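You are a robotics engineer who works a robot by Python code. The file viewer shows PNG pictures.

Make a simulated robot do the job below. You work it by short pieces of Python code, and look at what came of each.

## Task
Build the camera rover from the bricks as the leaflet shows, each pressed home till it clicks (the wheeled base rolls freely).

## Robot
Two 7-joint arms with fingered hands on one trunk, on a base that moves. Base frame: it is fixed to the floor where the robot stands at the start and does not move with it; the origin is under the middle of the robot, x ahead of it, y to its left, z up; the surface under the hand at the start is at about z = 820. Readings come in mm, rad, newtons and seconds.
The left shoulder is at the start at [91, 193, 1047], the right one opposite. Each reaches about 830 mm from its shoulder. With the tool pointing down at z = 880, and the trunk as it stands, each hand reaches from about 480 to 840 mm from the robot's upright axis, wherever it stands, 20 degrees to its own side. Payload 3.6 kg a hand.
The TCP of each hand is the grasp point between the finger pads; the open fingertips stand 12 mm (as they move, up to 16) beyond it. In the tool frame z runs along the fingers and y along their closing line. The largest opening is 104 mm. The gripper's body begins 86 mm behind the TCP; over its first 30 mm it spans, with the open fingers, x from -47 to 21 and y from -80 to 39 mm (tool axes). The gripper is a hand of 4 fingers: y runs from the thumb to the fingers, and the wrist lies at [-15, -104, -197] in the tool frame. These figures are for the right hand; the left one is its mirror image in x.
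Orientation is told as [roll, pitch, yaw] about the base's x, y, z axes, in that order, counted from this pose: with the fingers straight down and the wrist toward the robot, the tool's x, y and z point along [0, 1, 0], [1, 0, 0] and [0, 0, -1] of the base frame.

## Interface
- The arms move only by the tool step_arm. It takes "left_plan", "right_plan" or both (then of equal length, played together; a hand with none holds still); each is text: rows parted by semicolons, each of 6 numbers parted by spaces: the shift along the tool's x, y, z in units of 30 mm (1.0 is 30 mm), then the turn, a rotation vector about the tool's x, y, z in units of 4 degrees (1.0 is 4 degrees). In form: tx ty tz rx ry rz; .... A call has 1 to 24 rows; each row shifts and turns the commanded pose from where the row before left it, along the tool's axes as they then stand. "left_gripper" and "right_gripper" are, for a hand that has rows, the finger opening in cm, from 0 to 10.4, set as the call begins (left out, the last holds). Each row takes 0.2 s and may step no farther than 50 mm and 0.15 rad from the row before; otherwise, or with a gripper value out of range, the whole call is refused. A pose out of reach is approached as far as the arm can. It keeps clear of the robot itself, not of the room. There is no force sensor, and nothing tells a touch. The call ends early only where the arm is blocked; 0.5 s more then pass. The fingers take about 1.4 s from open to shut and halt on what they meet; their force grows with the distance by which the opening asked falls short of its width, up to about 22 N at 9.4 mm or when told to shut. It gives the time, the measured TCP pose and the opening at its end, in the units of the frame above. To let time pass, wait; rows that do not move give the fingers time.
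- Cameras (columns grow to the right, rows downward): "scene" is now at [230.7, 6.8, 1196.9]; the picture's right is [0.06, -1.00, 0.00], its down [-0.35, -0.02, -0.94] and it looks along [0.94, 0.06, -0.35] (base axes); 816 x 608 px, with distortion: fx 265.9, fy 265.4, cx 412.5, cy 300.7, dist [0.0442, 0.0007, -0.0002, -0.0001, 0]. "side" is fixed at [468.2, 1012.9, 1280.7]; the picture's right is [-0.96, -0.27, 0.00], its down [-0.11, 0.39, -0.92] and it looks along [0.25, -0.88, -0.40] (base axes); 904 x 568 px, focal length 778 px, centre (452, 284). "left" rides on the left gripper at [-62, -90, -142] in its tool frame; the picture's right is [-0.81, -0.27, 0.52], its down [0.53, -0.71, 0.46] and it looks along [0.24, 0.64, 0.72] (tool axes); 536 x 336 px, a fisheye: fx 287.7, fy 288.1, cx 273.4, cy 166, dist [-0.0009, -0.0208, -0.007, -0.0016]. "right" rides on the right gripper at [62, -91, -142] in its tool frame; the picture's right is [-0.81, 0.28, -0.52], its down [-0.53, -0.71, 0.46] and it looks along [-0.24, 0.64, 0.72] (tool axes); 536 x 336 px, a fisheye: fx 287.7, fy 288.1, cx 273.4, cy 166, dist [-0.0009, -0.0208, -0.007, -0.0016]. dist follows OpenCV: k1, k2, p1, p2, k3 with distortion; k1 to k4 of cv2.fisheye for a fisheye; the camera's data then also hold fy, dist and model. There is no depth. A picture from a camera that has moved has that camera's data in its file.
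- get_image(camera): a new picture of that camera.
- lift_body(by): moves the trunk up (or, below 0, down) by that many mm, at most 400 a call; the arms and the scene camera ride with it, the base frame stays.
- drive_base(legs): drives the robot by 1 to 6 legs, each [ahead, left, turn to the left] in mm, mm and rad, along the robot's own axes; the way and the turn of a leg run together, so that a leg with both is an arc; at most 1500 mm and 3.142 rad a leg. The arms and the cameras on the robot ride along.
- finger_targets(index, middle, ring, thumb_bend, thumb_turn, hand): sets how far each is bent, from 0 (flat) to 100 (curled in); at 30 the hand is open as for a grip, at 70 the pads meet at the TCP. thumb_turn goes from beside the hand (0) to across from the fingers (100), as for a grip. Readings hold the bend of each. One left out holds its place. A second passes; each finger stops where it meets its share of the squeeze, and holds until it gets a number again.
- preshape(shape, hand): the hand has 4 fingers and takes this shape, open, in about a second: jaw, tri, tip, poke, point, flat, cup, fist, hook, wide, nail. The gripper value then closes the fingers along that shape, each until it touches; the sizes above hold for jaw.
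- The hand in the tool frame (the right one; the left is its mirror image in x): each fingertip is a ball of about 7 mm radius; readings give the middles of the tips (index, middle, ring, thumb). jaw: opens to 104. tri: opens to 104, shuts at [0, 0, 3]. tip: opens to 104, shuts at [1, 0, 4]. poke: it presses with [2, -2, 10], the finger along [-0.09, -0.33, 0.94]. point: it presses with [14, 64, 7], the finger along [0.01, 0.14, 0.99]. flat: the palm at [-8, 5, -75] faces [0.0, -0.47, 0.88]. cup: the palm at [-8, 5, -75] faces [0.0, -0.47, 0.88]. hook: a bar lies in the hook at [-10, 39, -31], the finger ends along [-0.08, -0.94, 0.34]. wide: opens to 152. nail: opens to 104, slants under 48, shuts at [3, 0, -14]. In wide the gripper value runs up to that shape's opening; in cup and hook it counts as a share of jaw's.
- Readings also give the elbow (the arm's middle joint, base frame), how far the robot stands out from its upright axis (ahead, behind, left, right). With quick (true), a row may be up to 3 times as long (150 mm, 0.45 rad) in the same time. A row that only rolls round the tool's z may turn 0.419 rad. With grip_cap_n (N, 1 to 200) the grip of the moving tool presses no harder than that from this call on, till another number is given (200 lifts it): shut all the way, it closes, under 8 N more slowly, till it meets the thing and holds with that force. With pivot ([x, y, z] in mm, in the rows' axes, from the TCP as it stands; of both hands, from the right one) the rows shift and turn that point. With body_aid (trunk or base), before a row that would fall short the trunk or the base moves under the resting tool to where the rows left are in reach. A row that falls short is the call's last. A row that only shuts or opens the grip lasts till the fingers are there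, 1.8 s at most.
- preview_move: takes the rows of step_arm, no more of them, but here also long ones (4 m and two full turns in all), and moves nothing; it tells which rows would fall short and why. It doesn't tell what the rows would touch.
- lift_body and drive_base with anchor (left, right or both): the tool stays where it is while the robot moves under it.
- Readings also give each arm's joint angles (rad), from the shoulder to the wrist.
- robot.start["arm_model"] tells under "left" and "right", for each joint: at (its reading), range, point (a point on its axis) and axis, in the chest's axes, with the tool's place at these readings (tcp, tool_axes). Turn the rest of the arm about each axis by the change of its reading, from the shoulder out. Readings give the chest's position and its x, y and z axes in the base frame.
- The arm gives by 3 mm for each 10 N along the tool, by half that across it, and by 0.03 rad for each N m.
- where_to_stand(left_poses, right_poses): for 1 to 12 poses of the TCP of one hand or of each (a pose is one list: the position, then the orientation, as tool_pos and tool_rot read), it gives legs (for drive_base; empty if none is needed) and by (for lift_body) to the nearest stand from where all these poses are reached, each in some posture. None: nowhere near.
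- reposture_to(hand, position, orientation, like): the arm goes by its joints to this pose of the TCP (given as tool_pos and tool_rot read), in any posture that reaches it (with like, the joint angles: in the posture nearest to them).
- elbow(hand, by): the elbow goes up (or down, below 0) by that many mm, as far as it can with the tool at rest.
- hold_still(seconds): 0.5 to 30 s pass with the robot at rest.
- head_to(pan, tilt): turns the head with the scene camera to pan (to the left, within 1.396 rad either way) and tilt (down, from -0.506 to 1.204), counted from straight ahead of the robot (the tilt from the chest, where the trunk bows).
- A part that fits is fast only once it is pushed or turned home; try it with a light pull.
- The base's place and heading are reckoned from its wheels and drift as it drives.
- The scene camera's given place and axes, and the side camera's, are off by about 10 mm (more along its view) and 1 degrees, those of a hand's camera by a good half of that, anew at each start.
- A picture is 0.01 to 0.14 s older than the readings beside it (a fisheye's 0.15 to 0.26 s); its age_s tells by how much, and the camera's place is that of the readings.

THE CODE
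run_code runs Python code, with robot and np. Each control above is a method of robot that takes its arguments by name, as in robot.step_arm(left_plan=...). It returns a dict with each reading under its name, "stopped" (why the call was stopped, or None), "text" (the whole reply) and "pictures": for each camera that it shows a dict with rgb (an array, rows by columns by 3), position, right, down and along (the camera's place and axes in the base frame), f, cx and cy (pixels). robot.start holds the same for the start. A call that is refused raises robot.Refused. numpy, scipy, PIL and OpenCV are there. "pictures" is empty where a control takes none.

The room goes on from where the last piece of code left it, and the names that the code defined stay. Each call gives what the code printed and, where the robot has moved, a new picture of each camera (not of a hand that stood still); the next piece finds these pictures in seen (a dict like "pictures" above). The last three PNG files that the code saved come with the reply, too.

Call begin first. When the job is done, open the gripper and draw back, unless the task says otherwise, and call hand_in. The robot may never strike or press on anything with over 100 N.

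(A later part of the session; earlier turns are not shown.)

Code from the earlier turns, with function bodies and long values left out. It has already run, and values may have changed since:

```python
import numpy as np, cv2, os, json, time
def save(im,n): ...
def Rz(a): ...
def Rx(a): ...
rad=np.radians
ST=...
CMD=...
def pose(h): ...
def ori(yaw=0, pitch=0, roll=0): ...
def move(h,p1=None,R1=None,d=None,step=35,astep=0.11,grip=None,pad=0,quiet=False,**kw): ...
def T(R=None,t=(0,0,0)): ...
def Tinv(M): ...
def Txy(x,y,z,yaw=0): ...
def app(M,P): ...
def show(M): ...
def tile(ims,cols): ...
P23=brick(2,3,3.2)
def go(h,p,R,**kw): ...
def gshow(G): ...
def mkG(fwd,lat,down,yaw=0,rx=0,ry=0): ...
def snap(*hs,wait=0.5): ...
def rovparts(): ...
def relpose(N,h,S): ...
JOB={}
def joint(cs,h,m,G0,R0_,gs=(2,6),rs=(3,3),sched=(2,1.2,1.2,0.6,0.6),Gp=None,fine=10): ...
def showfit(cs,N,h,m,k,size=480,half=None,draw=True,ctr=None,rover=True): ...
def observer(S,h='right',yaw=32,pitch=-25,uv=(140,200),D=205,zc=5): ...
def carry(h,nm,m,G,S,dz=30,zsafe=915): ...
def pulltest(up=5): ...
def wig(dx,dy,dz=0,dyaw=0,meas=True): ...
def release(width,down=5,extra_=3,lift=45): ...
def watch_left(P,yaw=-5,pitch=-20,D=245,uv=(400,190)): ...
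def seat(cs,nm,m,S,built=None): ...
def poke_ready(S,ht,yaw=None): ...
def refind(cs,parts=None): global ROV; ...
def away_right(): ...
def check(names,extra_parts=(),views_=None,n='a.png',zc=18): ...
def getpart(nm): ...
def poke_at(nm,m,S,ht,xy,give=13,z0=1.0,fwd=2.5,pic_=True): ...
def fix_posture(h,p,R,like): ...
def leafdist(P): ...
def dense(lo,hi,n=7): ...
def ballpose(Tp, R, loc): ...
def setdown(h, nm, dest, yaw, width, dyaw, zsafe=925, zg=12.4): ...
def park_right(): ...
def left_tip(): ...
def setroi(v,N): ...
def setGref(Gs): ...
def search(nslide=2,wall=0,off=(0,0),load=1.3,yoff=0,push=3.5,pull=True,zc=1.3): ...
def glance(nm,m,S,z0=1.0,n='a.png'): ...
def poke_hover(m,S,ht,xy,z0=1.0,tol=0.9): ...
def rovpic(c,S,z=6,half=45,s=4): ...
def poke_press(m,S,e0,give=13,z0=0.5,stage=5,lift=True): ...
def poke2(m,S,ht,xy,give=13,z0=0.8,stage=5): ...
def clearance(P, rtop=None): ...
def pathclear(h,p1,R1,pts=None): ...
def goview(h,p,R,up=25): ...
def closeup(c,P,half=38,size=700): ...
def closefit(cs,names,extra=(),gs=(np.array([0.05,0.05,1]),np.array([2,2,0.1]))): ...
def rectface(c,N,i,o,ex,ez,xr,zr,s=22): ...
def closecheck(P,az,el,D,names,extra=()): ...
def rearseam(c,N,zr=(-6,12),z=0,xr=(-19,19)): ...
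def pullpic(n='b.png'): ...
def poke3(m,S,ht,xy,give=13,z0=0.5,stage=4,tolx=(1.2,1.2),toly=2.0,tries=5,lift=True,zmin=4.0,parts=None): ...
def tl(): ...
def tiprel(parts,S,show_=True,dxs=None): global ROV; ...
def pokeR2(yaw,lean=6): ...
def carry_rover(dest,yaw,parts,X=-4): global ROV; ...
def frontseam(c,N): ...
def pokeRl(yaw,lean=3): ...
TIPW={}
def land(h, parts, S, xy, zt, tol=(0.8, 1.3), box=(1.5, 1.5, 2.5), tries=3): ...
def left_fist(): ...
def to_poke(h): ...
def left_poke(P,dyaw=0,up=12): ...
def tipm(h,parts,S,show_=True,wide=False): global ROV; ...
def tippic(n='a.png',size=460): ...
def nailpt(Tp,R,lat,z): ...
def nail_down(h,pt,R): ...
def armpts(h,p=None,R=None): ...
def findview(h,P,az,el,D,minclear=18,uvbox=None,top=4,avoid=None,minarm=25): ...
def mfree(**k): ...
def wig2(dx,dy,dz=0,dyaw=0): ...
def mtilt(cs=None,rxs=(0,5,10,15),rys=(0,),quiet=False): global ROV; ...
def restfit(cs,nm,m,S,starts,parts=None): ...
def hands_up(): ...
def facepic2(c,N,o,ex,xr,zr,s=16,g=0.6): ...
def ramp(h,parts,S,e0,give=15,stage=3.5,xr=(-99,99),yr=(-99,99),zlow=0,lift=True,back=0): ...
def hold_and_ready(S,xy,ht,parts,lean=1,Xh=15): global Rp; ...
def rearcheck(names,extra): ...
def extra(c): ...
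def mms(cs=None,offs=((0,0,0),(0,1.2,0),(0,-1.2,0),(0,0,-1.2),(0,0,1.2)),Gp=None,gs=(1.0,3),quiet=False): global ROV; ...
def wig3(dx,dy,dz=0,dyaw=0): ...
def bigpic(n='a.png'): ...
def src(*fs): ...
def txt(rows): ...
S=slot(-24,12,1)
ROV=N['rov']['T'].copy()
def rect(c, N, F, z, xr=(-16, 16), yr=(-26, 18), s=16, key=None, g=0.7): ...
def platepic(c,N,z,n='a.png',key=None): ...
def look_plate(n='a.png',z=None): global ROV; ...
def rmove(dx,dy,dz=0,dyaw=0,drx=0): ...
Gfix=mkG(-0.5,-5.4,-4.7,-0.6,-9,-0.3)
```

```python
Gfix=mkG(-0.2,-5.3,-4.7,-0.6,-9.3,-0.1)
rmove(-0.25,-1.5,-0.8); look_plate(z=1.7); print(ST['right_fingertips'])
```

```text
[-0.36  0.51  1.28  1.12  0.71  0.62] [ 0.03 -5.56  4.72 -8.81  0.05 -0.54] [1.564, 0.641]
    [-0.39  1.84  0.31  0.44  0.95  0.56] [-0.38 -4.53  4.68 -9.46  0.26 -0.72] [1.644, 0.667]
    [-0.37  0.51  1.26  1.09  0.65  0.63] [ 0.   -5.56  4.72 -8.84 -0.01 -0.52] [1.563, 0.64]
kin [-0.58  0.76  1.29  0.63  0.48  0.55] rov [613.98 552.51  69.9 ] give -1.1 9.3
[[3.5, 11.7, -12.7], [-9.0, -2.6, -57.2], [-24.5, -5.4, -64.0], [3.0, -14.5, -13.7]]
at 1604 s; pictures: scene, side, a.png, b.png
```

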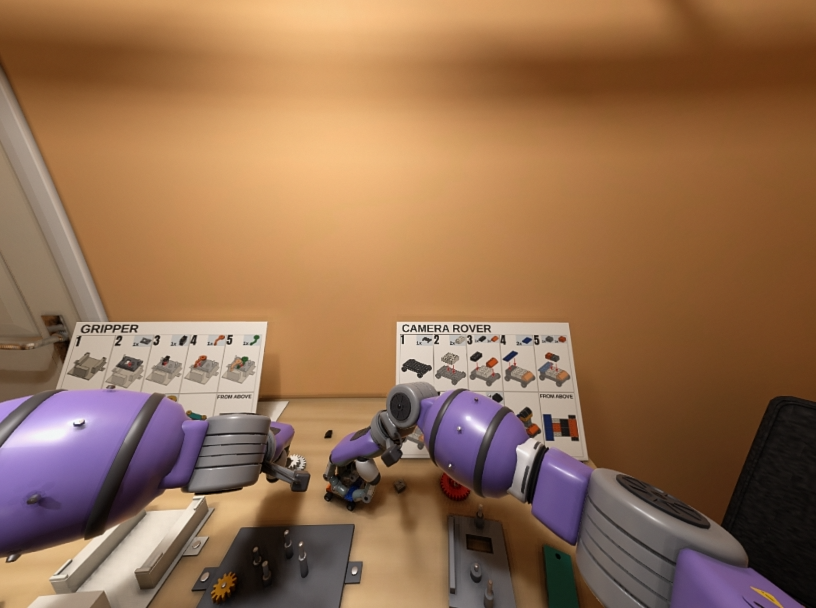

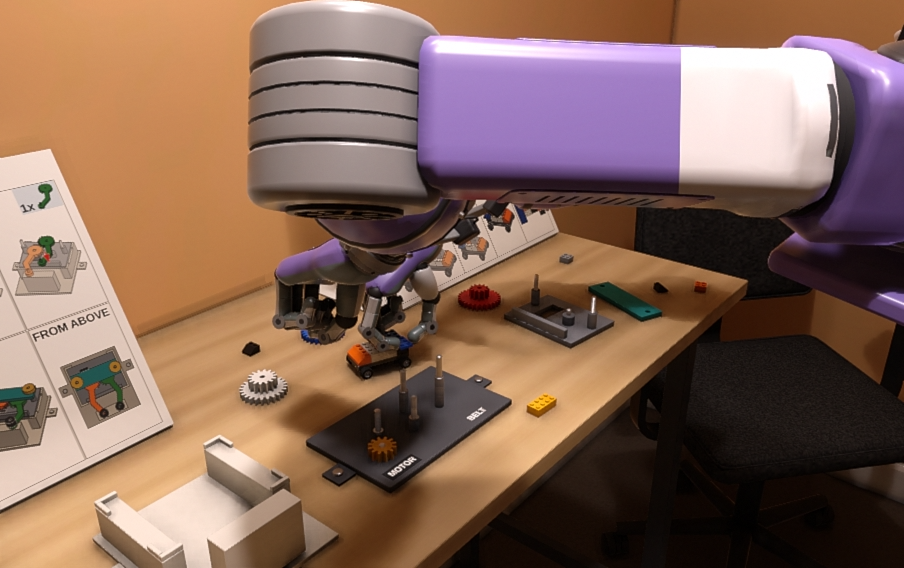

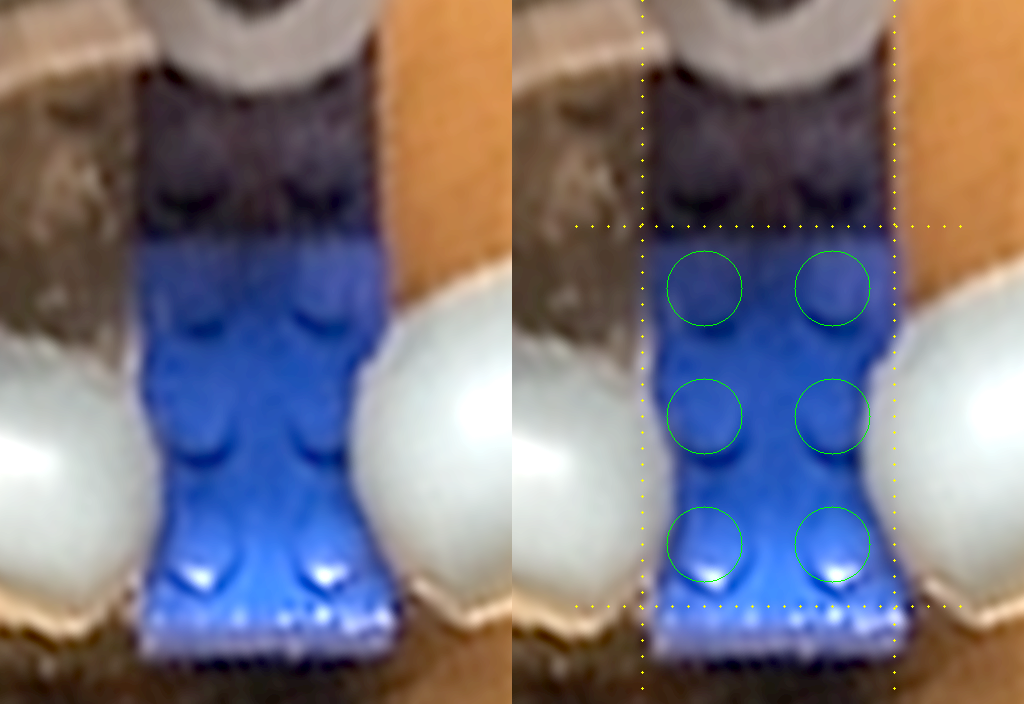

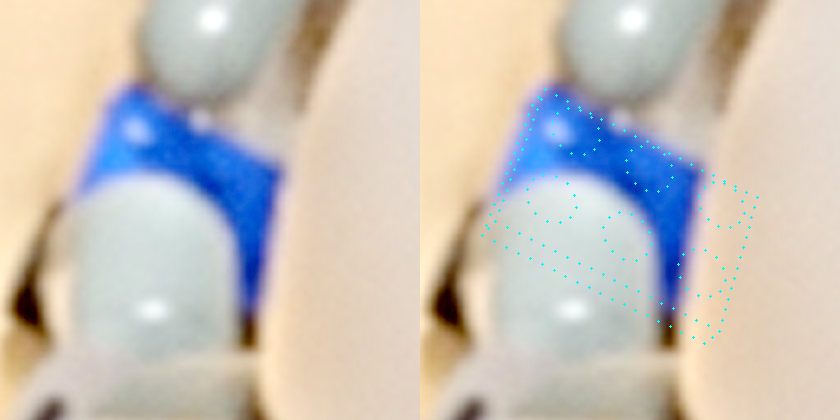

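```python
rmove(0.5,-0.3,-0.8,-0.5); look_plate(z=1.7); print(ST['right_fingertips'])
```

```text
[-0.14  0.4  -1.25  0.48 -0.12  0.58] [-1.37 -4.53  4.67 -9.32 -0.42  0.25] [1.694, 0.614]
    [-0.2   0.43 -1.24  0.51 -0.08  0.66] [-1.38 -4.52  4.67 -9.29 -0.37  0.33] [1.696, 0.605]
    [ 0.14 -2.1  -0.94  0.4   0.61  0.14] [-0.63 -7.09  4.71 -9.39  0.21 -0.33] [1.606, 0.541]
kin [ 0.56 -0.33 -0.66  0.49  0.25 -0.17] rov [613.13 552.93  70.21] give -1.8 9.3
[[3.5, 11.7, -12.7], [-9.0, -2.6, -57.2], [-24.5, -5.4, -64.0], [3.0, -14.5, -13.7]]
at 1605 s; pictures: scene, side, a.png, b.png
```

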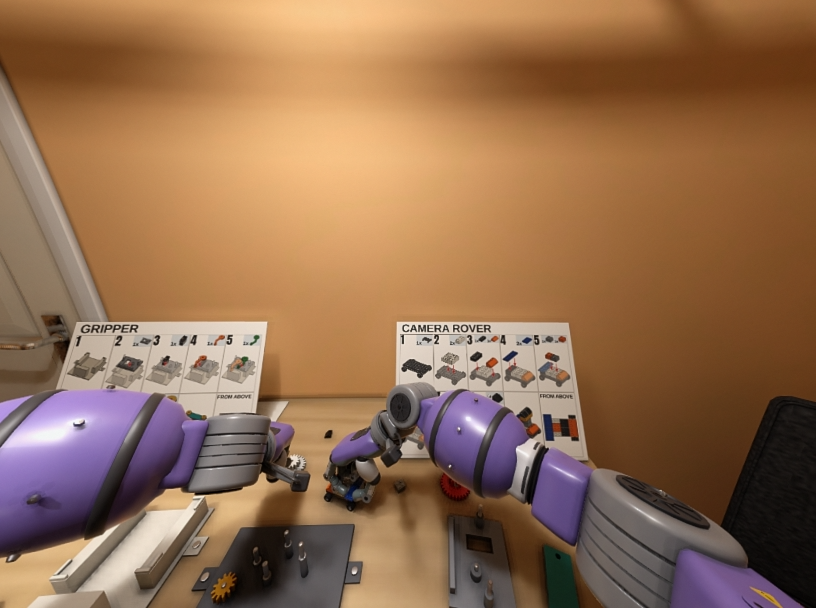

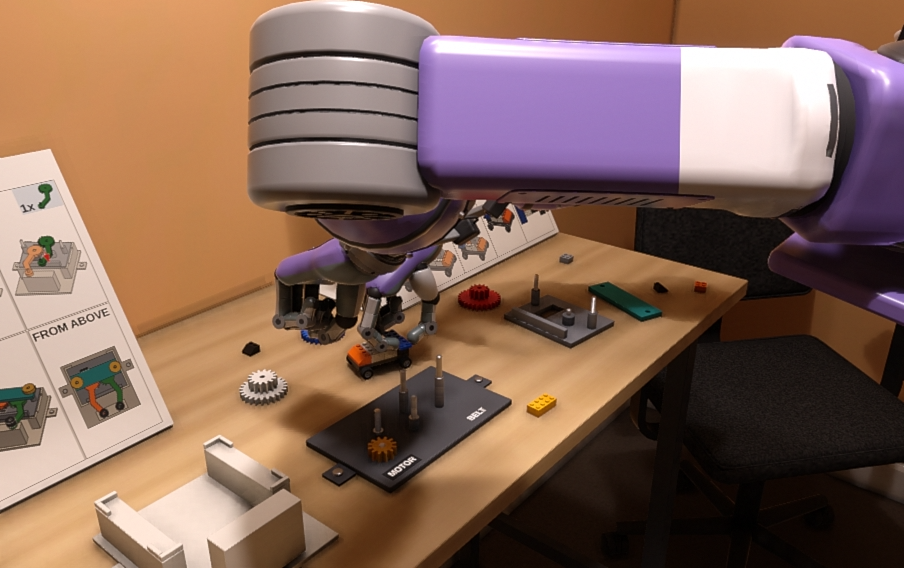

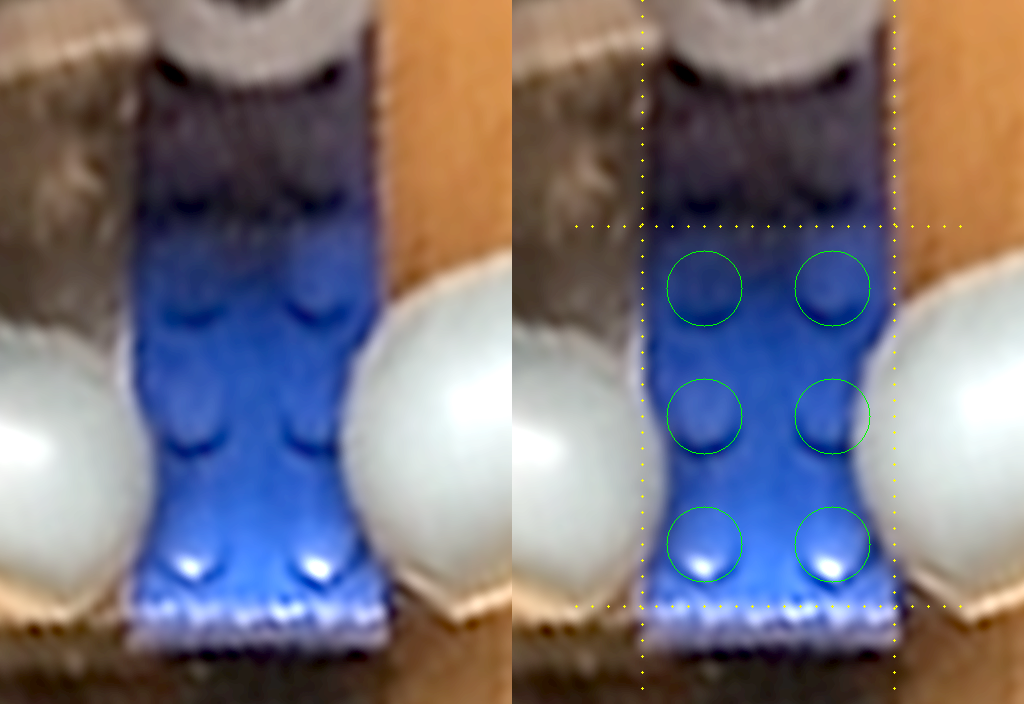

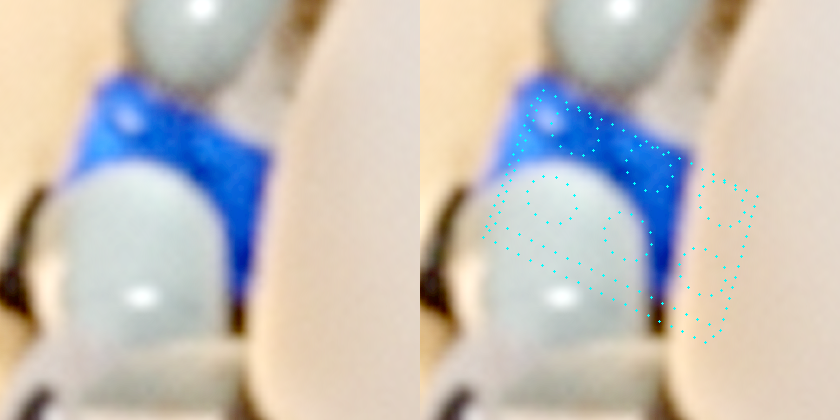

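```python
def kinrel(): return show(Tinv(ROV@S)@T(pose('right')[1],pose('right')[0])@Gfix)
print(kinrel()); rmove(0,0,-1.0); look_plate(z=1.7); print(ST['right_fingertips'],kinrel())
```

```text
[ 1.06  0.22 -0.78  0.5   0.24 -0.17]
    [-0.05  1.56 -1.4   0.73  1.51 -1.3 ] [-0.64 -4.23  4.68 -9.05  0.76 -1.79] [1.854, 0.731]
    [-0.07  1.59 -1.35  0.74  1.61 -1.44] [-0.65 -4.23  4.68 -9.05  0.84 -1.93] [1.855, 0.739]
    [ 0.1   1.42 -1.58  0.65  1.14 -0.61] [-0.59 -4.36  4.68 -9.14  0.52 -1.05] [1.85, 0.697]
kin [ 0.49  0.49 -1.72  0.5   0.35 -0.27] rov [612.6  552.16  70.31] give -1.5 9.3
[[3.5, 11.5, -13.4], [-9.0, -2.6, -57.2], [-24.5, -5.4, -64.0], [2.5, -15.0, -15.2]] [ 0.32  1.06 -1.48  0.5   0.36 -0.27]
at 1607 s; pictures: scene, side, a.png, b.png
```

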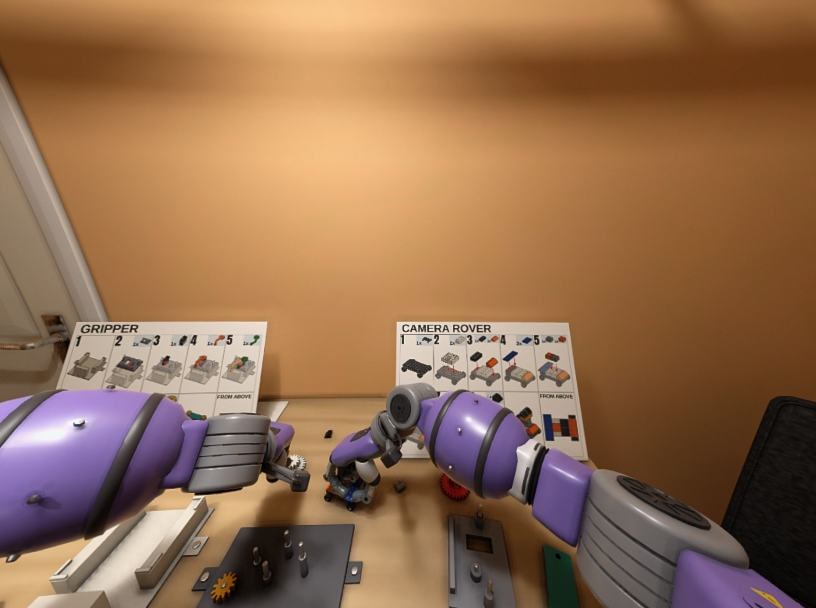

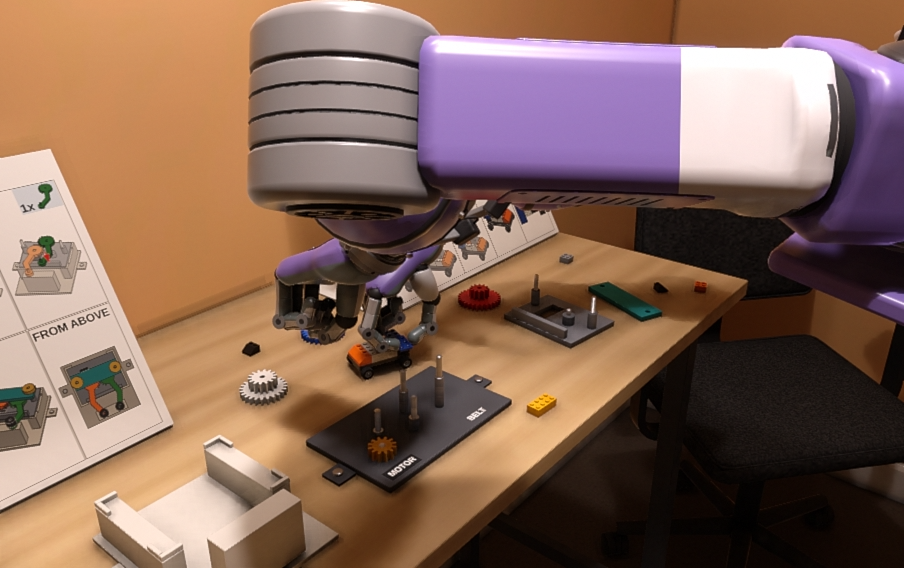

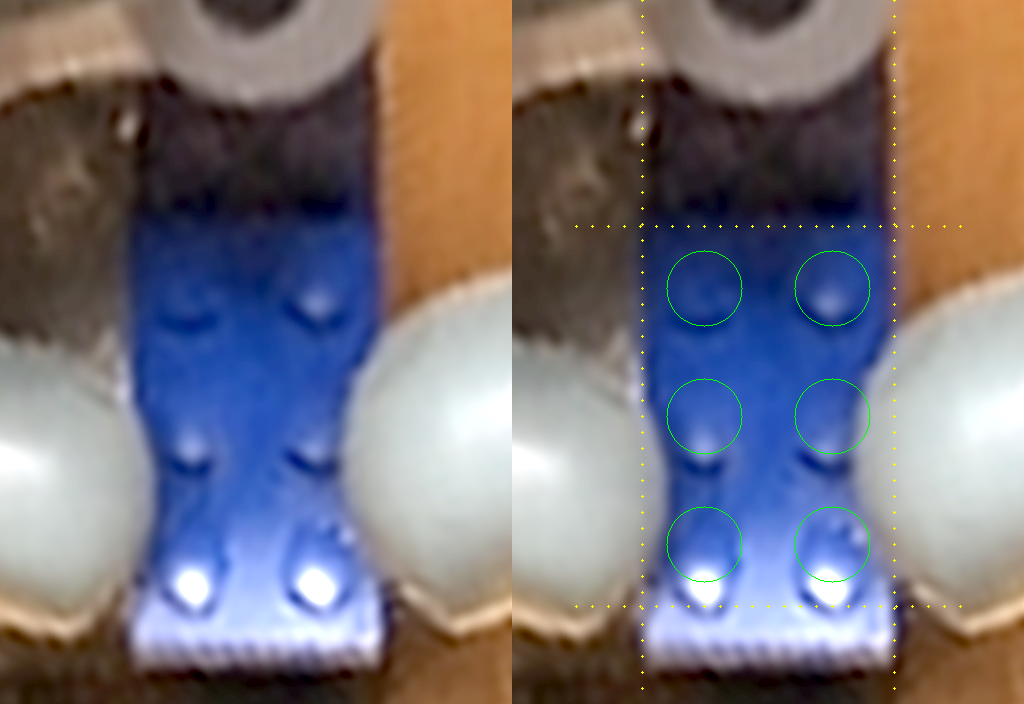

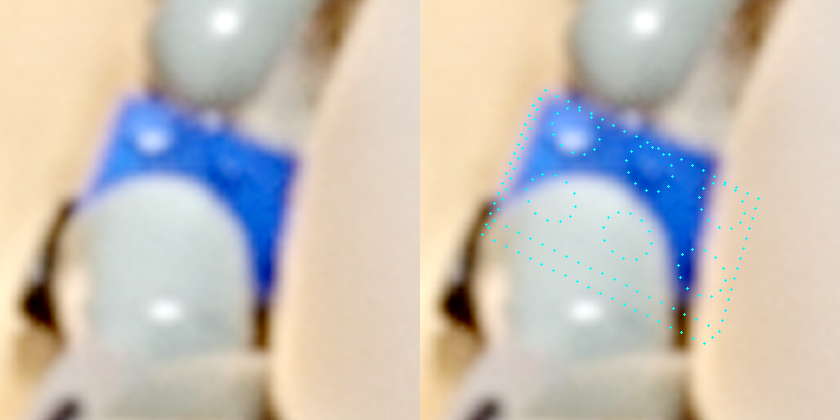

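```python
Gfix=mkG(-0.5,-5.8,-7.0,-0.5,-16,0.2)
rmove(0,-0.9,0); look_plate(z=1.7); print(ST['right_fingertips'],kinrel())
```

```text
[ 0.14 -0.74  1.65 -6.3   1.28 -0.67] [ -0.2   -5.59   7.03 -16.09   0.66  -1.01] [1.742, 0.715]
    [ 0.12 -0.33  2.22 -6.21  1.21 -0.61] [  0.    -5.18   7.04 -16.02   0.6   -0.93] [1.753, 0.741]
    [ 0.13 -0.71  1.71 -6.28  1.54 -0.74] [ -0.18  -5.56   7.03 -16.07   0.91  -1.11] [1.745, 0.713]
kin [-0.15 -0.95  1.59 -6.2   0.6  -0.31] rov [613.26 552.54  70.43] give -1.5 9.3
[[3.5, 11.5, -13.4], [-9.0, -2.6, -57.2], [-24.5, -5.4, -64.0], [2.6, -14.7, -13.8]] [ 0.08 -0.64  0.71 -6.2   0.6  -0.31]
at 1608 s; pictures: scene, side, a.png, b.png
```

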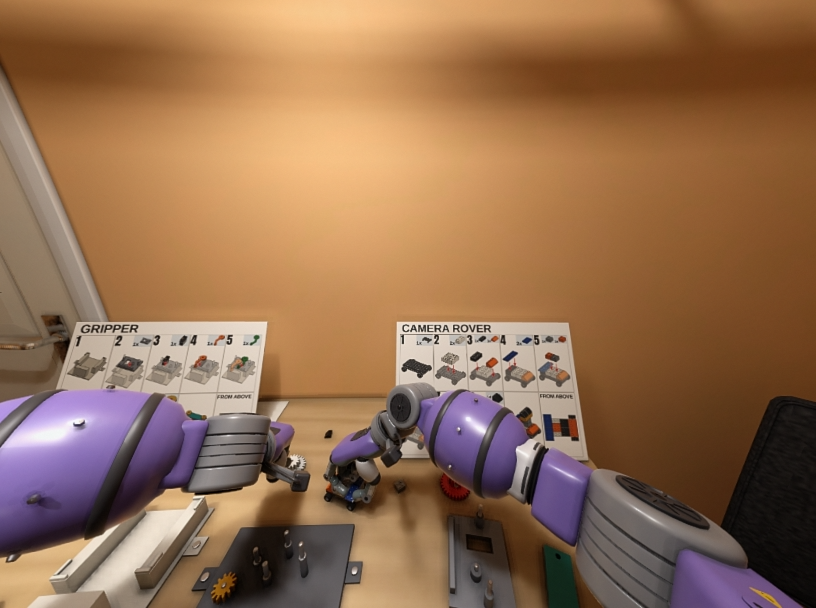

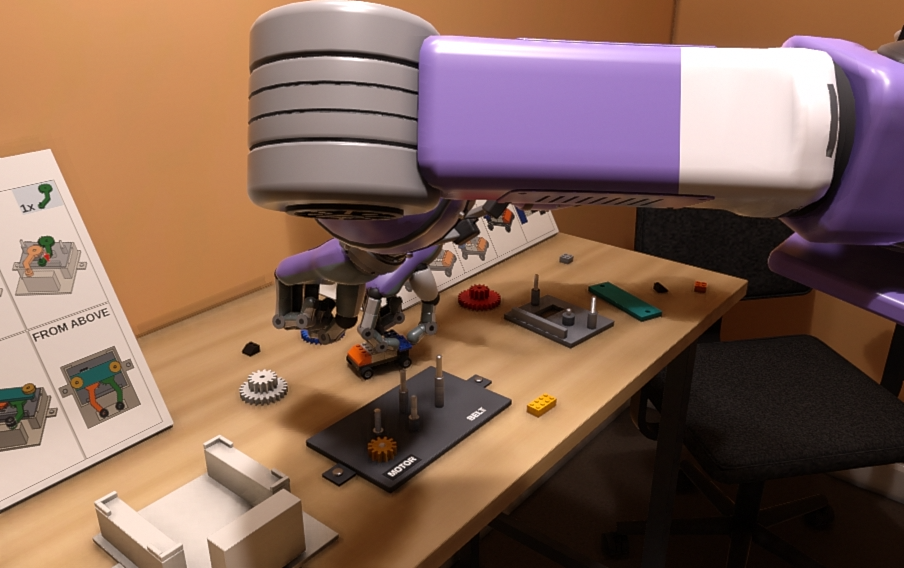

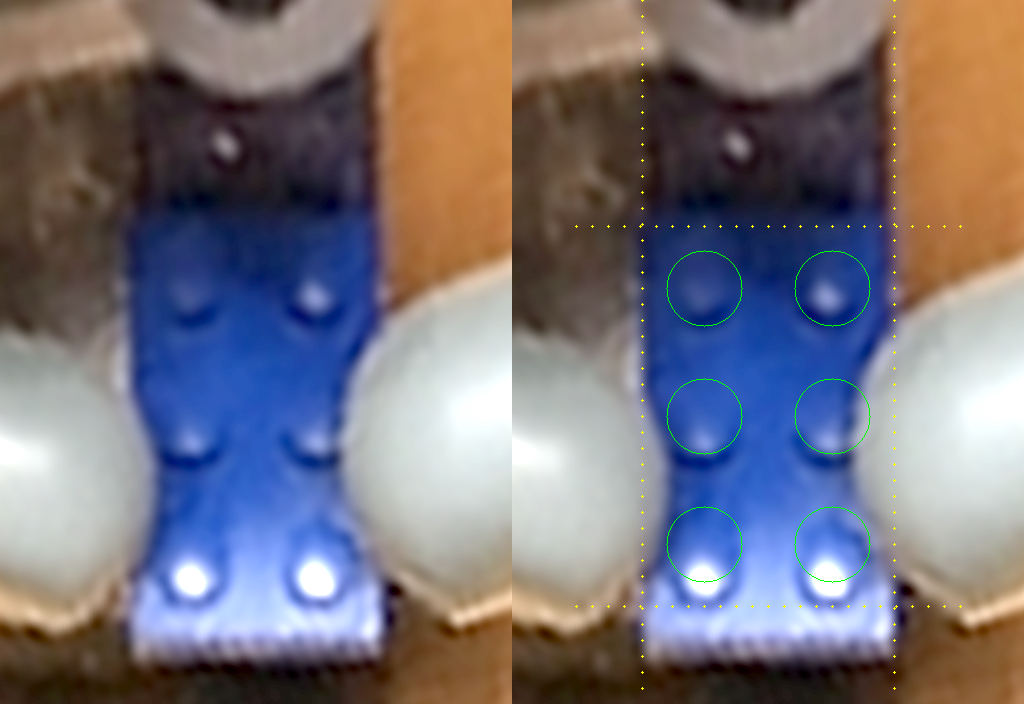

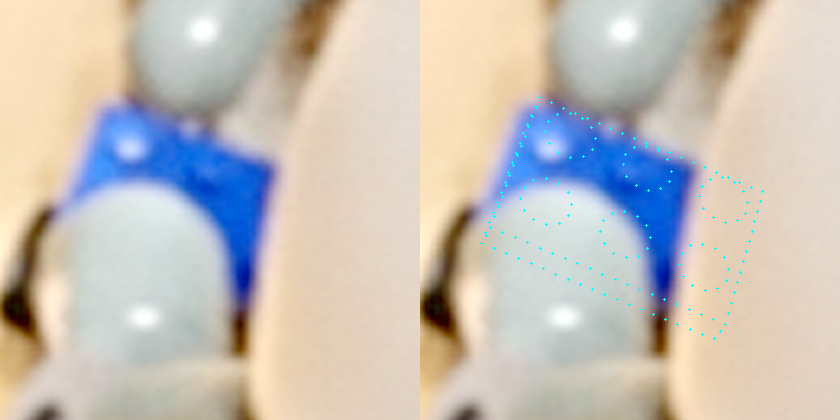

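```python
rmove(0,0.3,0.3)
move('right',grip=24,pad=5,quiet=True,grip_cap_n=12); cs=snap('left','right'); print(ST['right_opening'])
move('right',d=[0,0,8],step=3,quiet=True); move('right',d=[0,0,25],step=8,quiet=True); go('right',[590,430,950],ori(65,-20),quiet=True)
c1=snap('left')
st_=[Txy(0,0,1.3),T(Rx(rad(-6)),(0,0,1.3)),Txy(0,0.8,1.7)]
Lr,N,vs=restfit(c1,'blue1',P23,S,st_)
platepic(c1[0],N,1.3,'a.png',key='left0'); save(tile([closeup(cs[0],app(ROV@S,[0,0,2])[0],26,500),closeup(c1[0],app(ROV@S,[0,0,2])[0],26,500)],2),'b.png')
```

```text
23.2
blue1 [  0.11  -1.19   0.71 -11.28   0.93  -0.67] sd [0.1  0.57 0.76 1.15 1.3  0.54]
blue1 [ 0.12 -1.36  0.53 -6.1   0.85 -0.53] sd [0.1  0.49 0.81 1.21 1.42 0.45]
blue1 [  0.1   -1.74   0.66 -10.96   0.74  -0.54] sd [0.1  0.56 0.75 1.13 1.29 0.53]
[(1.019, [0.1, -0.94, 2.36, -10.96, 0.74, -0.54]), (1.021, [0.12, -1.29, 1.97, -12.1, 0.79, -0.62]), (1.021, [0.11, -1.19, 2.01, -11.28, 0.93, -0.67])]
at 1615 s; pictures: scene, right, side, a.png, b.png
```

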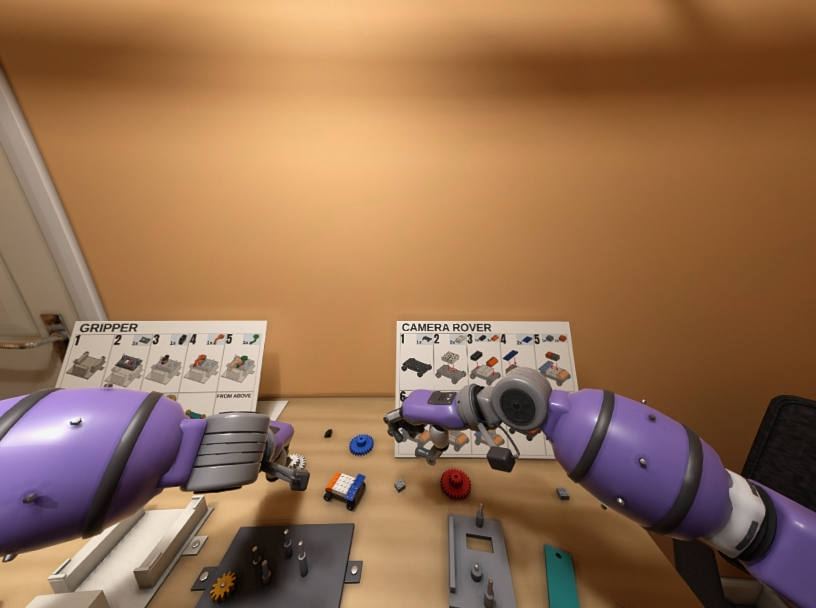

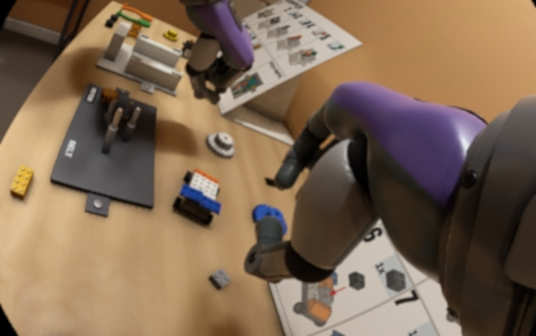

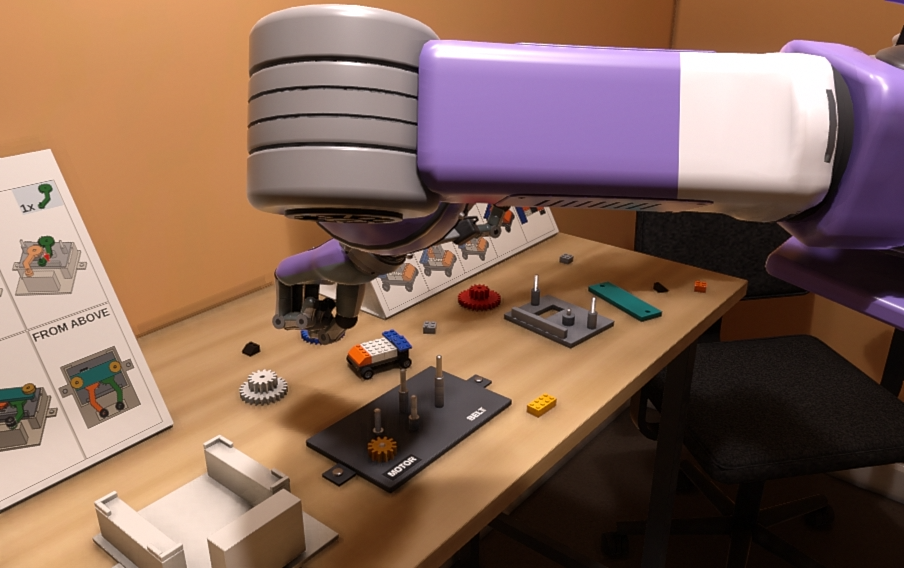

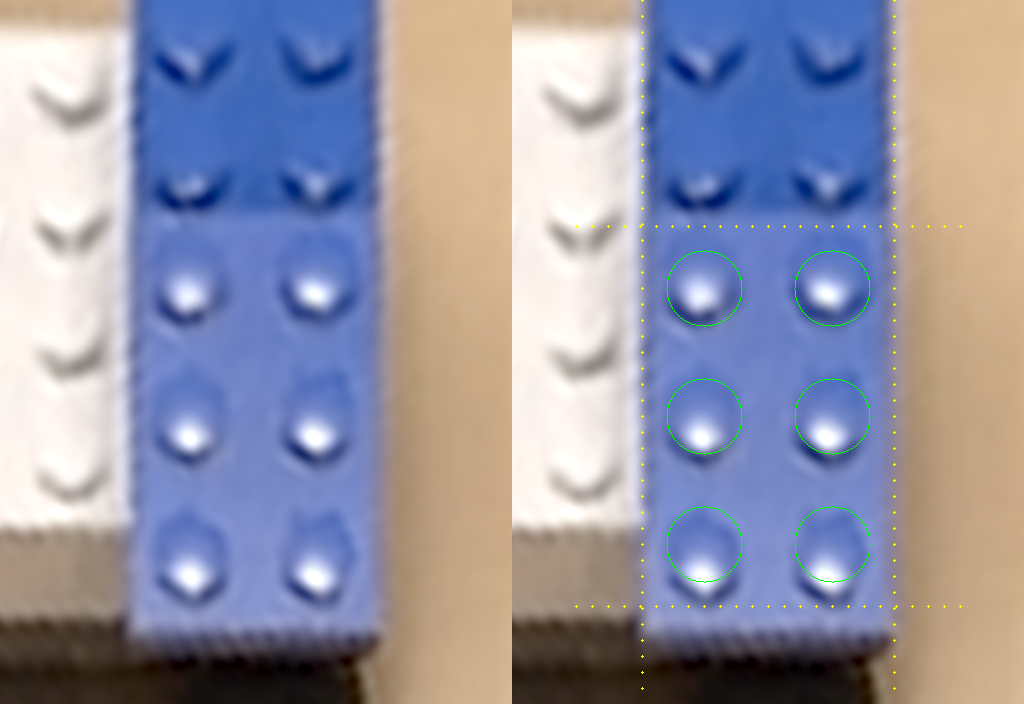

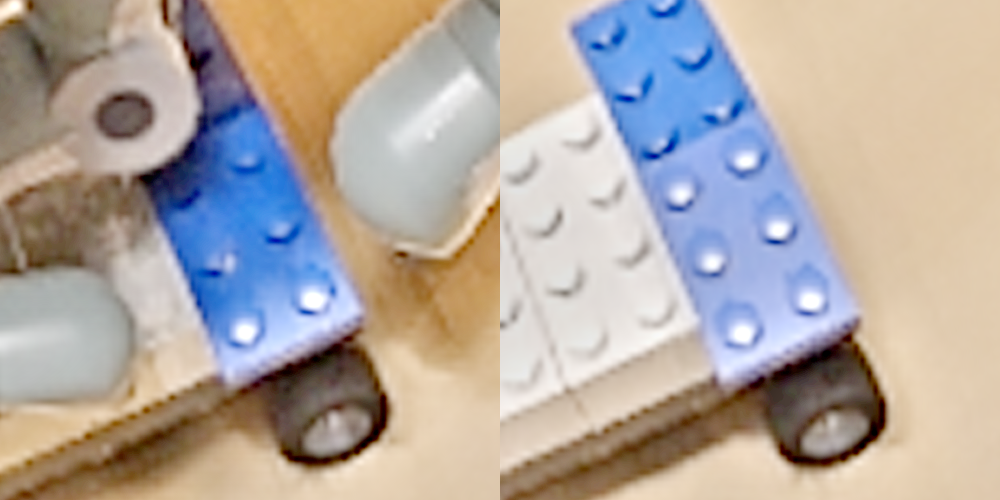

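```python
park_right(); Lt=T(Rx(rad(-10)),(0,0,0.8))
c,N=rearcheck(['blue1'],[('blue1',P23,S@Lt)]); print(show(Lt@N['blue1']['T']),show(ROV))
```

```text
blue1 [-0.   -0.08  0.67  0.4   0.23  0.03] sd [0.05 0.03 0.05 0.2  0.24 0.09]
[-0.    0.04  1.47 -9.6   0.23 -0.01] [611.28 553.44 819.3    0.     0.    70.61]
at 1620 s; pictures: scene, right, left, side, a.png
```

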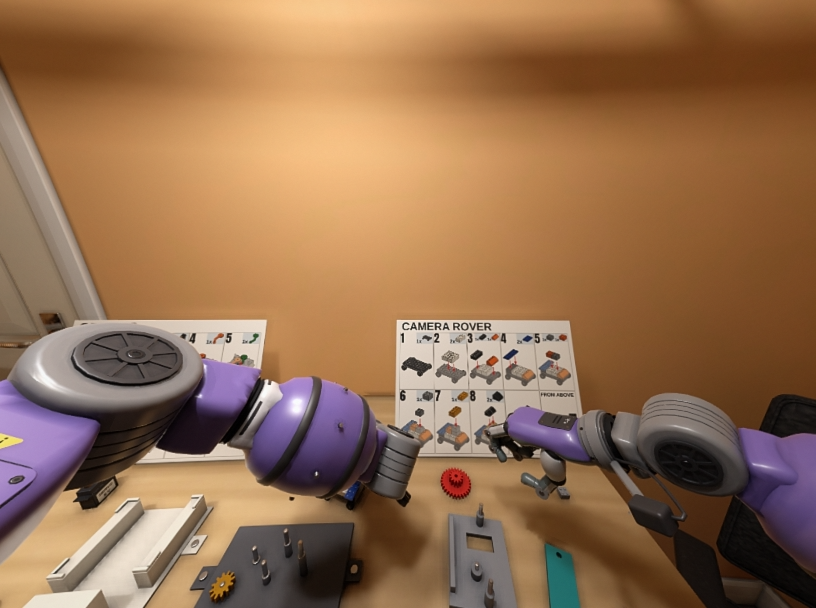

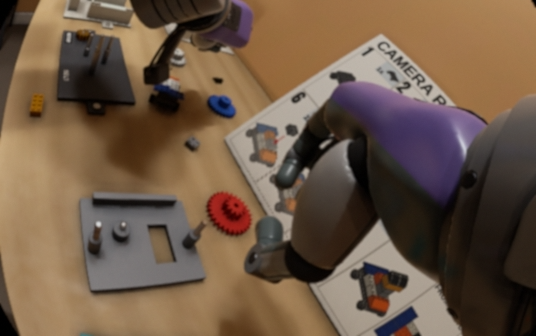

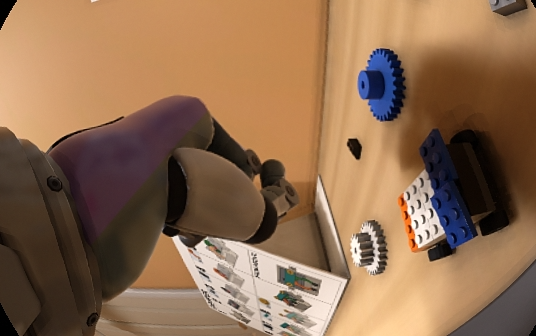

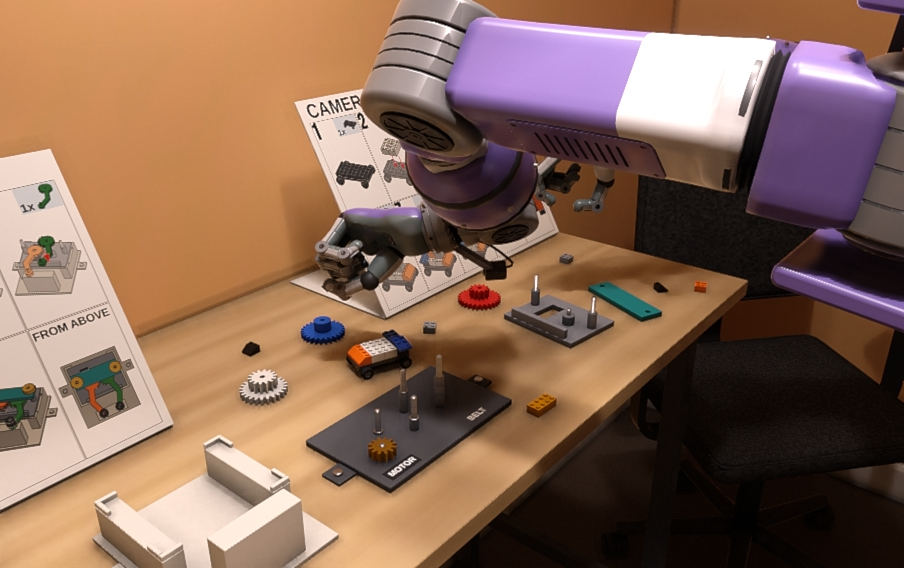

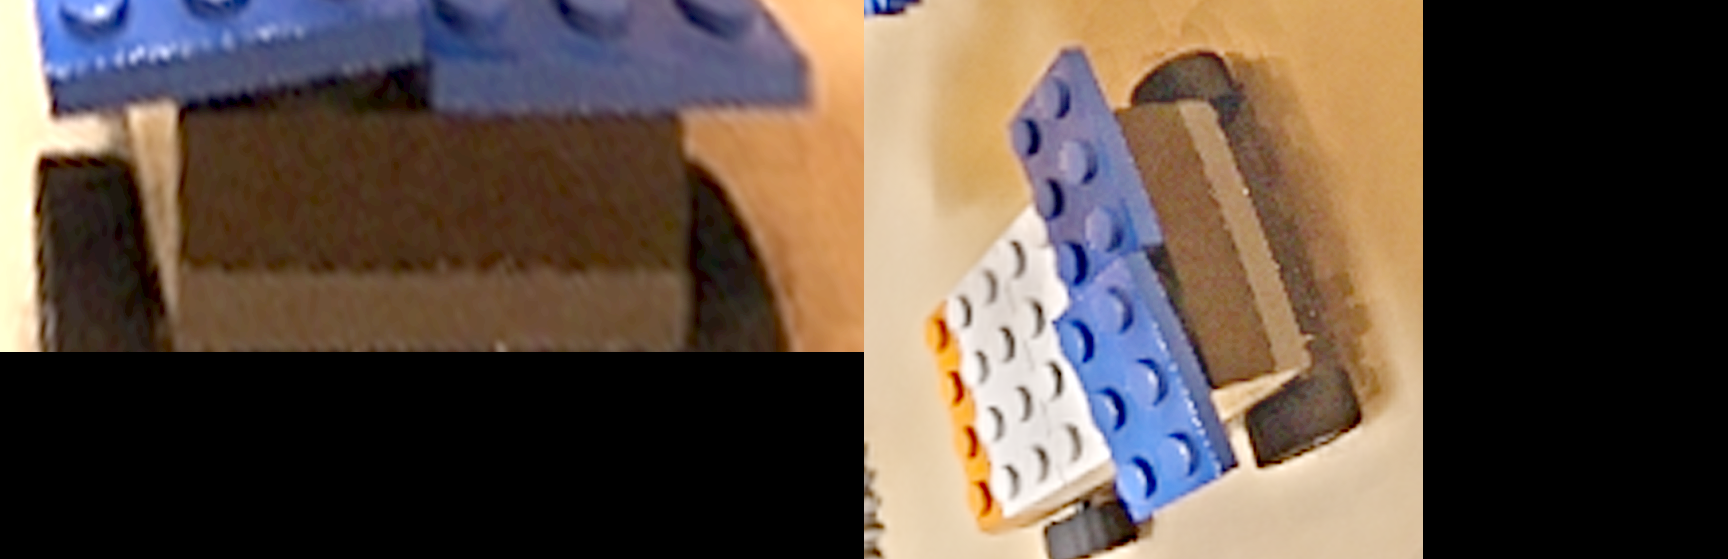

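```python
Lr=Lt@N['blue1']['T']; parts=rovparts()+[(P23,S@Lr)]
move('left',d=[0,0,25],quiet=True); go('left',[600,650,960],ori(-15,-10),quiet=True,astep=0.09)
hold_and_ready(S,(-2.8,-4),3.2,parts)
er=land('right',parts,S,(-2.8,-4),12.6,tol=(0.9,1.0),box=(1.5,1.5,1.8)); tippic()
```

```text
right [1.5 1.2 2.5] [  7.8  -3.7 -39.9] [71.0, 93.0, 95.0, 100.0, 100.0]
left [-2.3  1.   3.7] [ -7.3  -2.9 -40.4] [71.0, 93.0, 95.0, 100.0, 100.0]
  hover [ 0.9 -1.  19.9] touch [ 1.2 -0.8 17.1] give 1.0 [-1.5, 1.3, 2.3]
   ~15 N tip [ 1.1 -0.9 16. ] rov [612.61 552.55  70.45] cost 1.39 [-1.5, 1.3, 2.3]
   tip [-5.7  1.4 22.7] rov [612.62 552.53  70.42] give -1.9 cost [1.46, 0.72] [1.5, 1.2, 2.5]
  hover [-2.8 -3.9 15.7] touch [-1.7 -5.5 12.8] give 1.8 [1.6, 3.3, 3.8]
at 1649 s; pictures: scene, right, left, side, a.png
```

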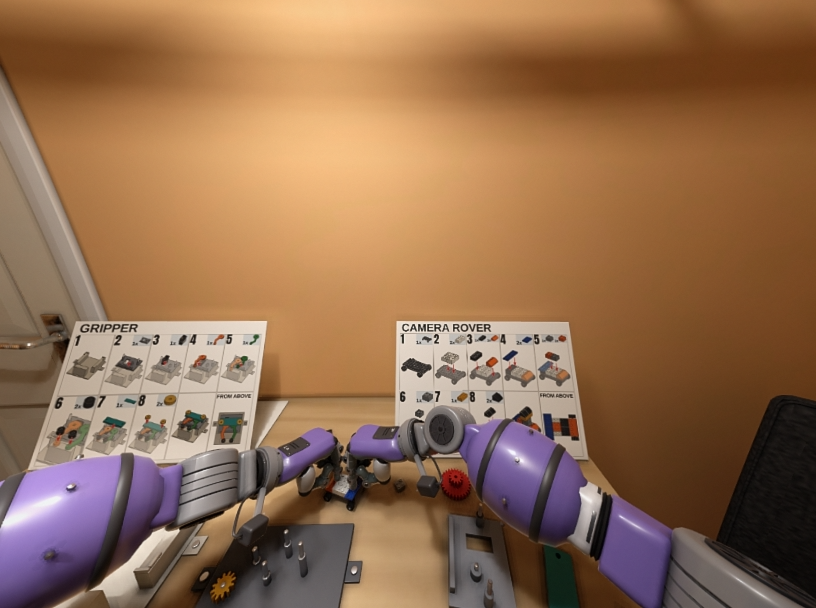

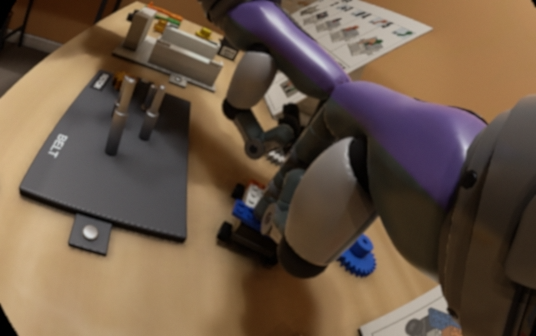

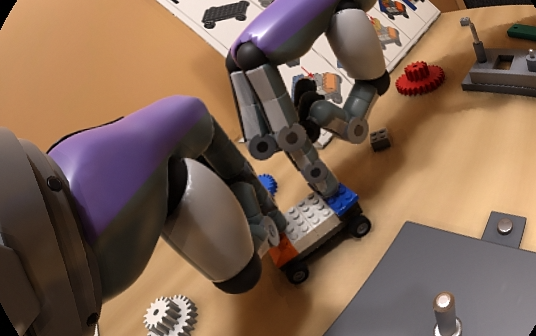

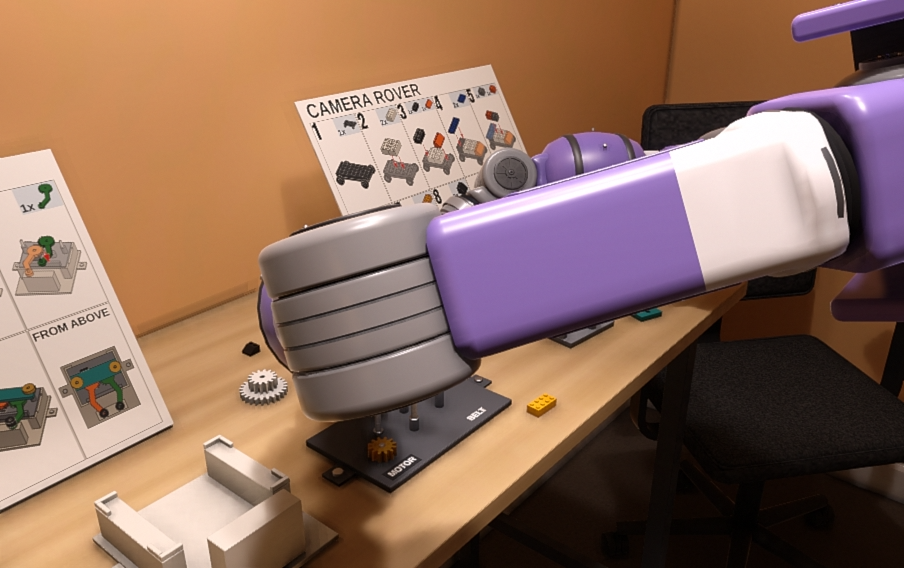

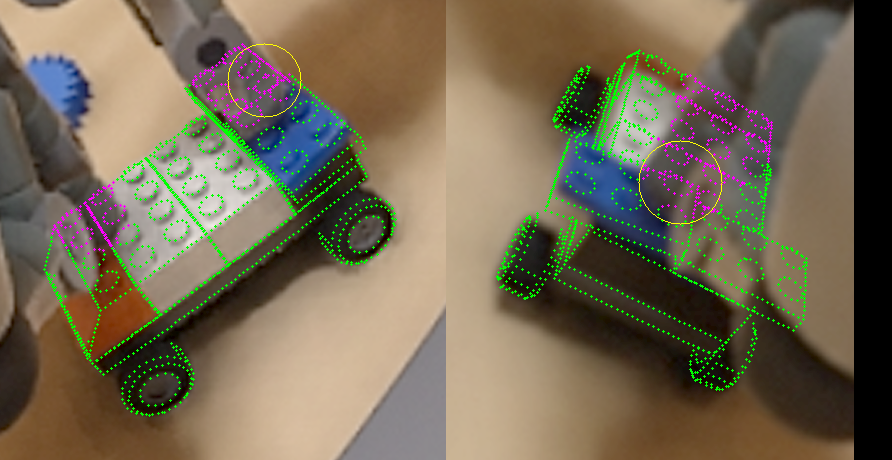

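```python
move('right',d=[0,0,4],step=4,quiet=True)
parts=rovparts()+[(P23,S@T(Rx(rad(-3)),(0,0,1.3)))]
er=land('right',parts,S,(-3.6,-3.6),12.4,tol=(0.8,0.9),box=(1.3,1.3,1.4)); tippic('b.png')
N,vs,_=TIPW['fit']; save(tile([closeup(v.c,app(ROV@S,[0,-4,6])[0],24,520) for v in vs],2),'a.png'); print(er,ST['right_fingertips'][0])
```

```text
hover [-3.4 -3.  15.1] touch [-2.2 -2.9 11.9] give 0.6 [1.5, 1.2, 3.0]
  hover [-4.3 -3.4 15.6] touch [-3.3 -4.2 12.4] give 2.1 [1.6, 0.3, 3.0]
0.009905631813467153 [1.6, 0.3, 3.0]
at 1658 s; pictures: scene, right, side, b.png, a.png
```

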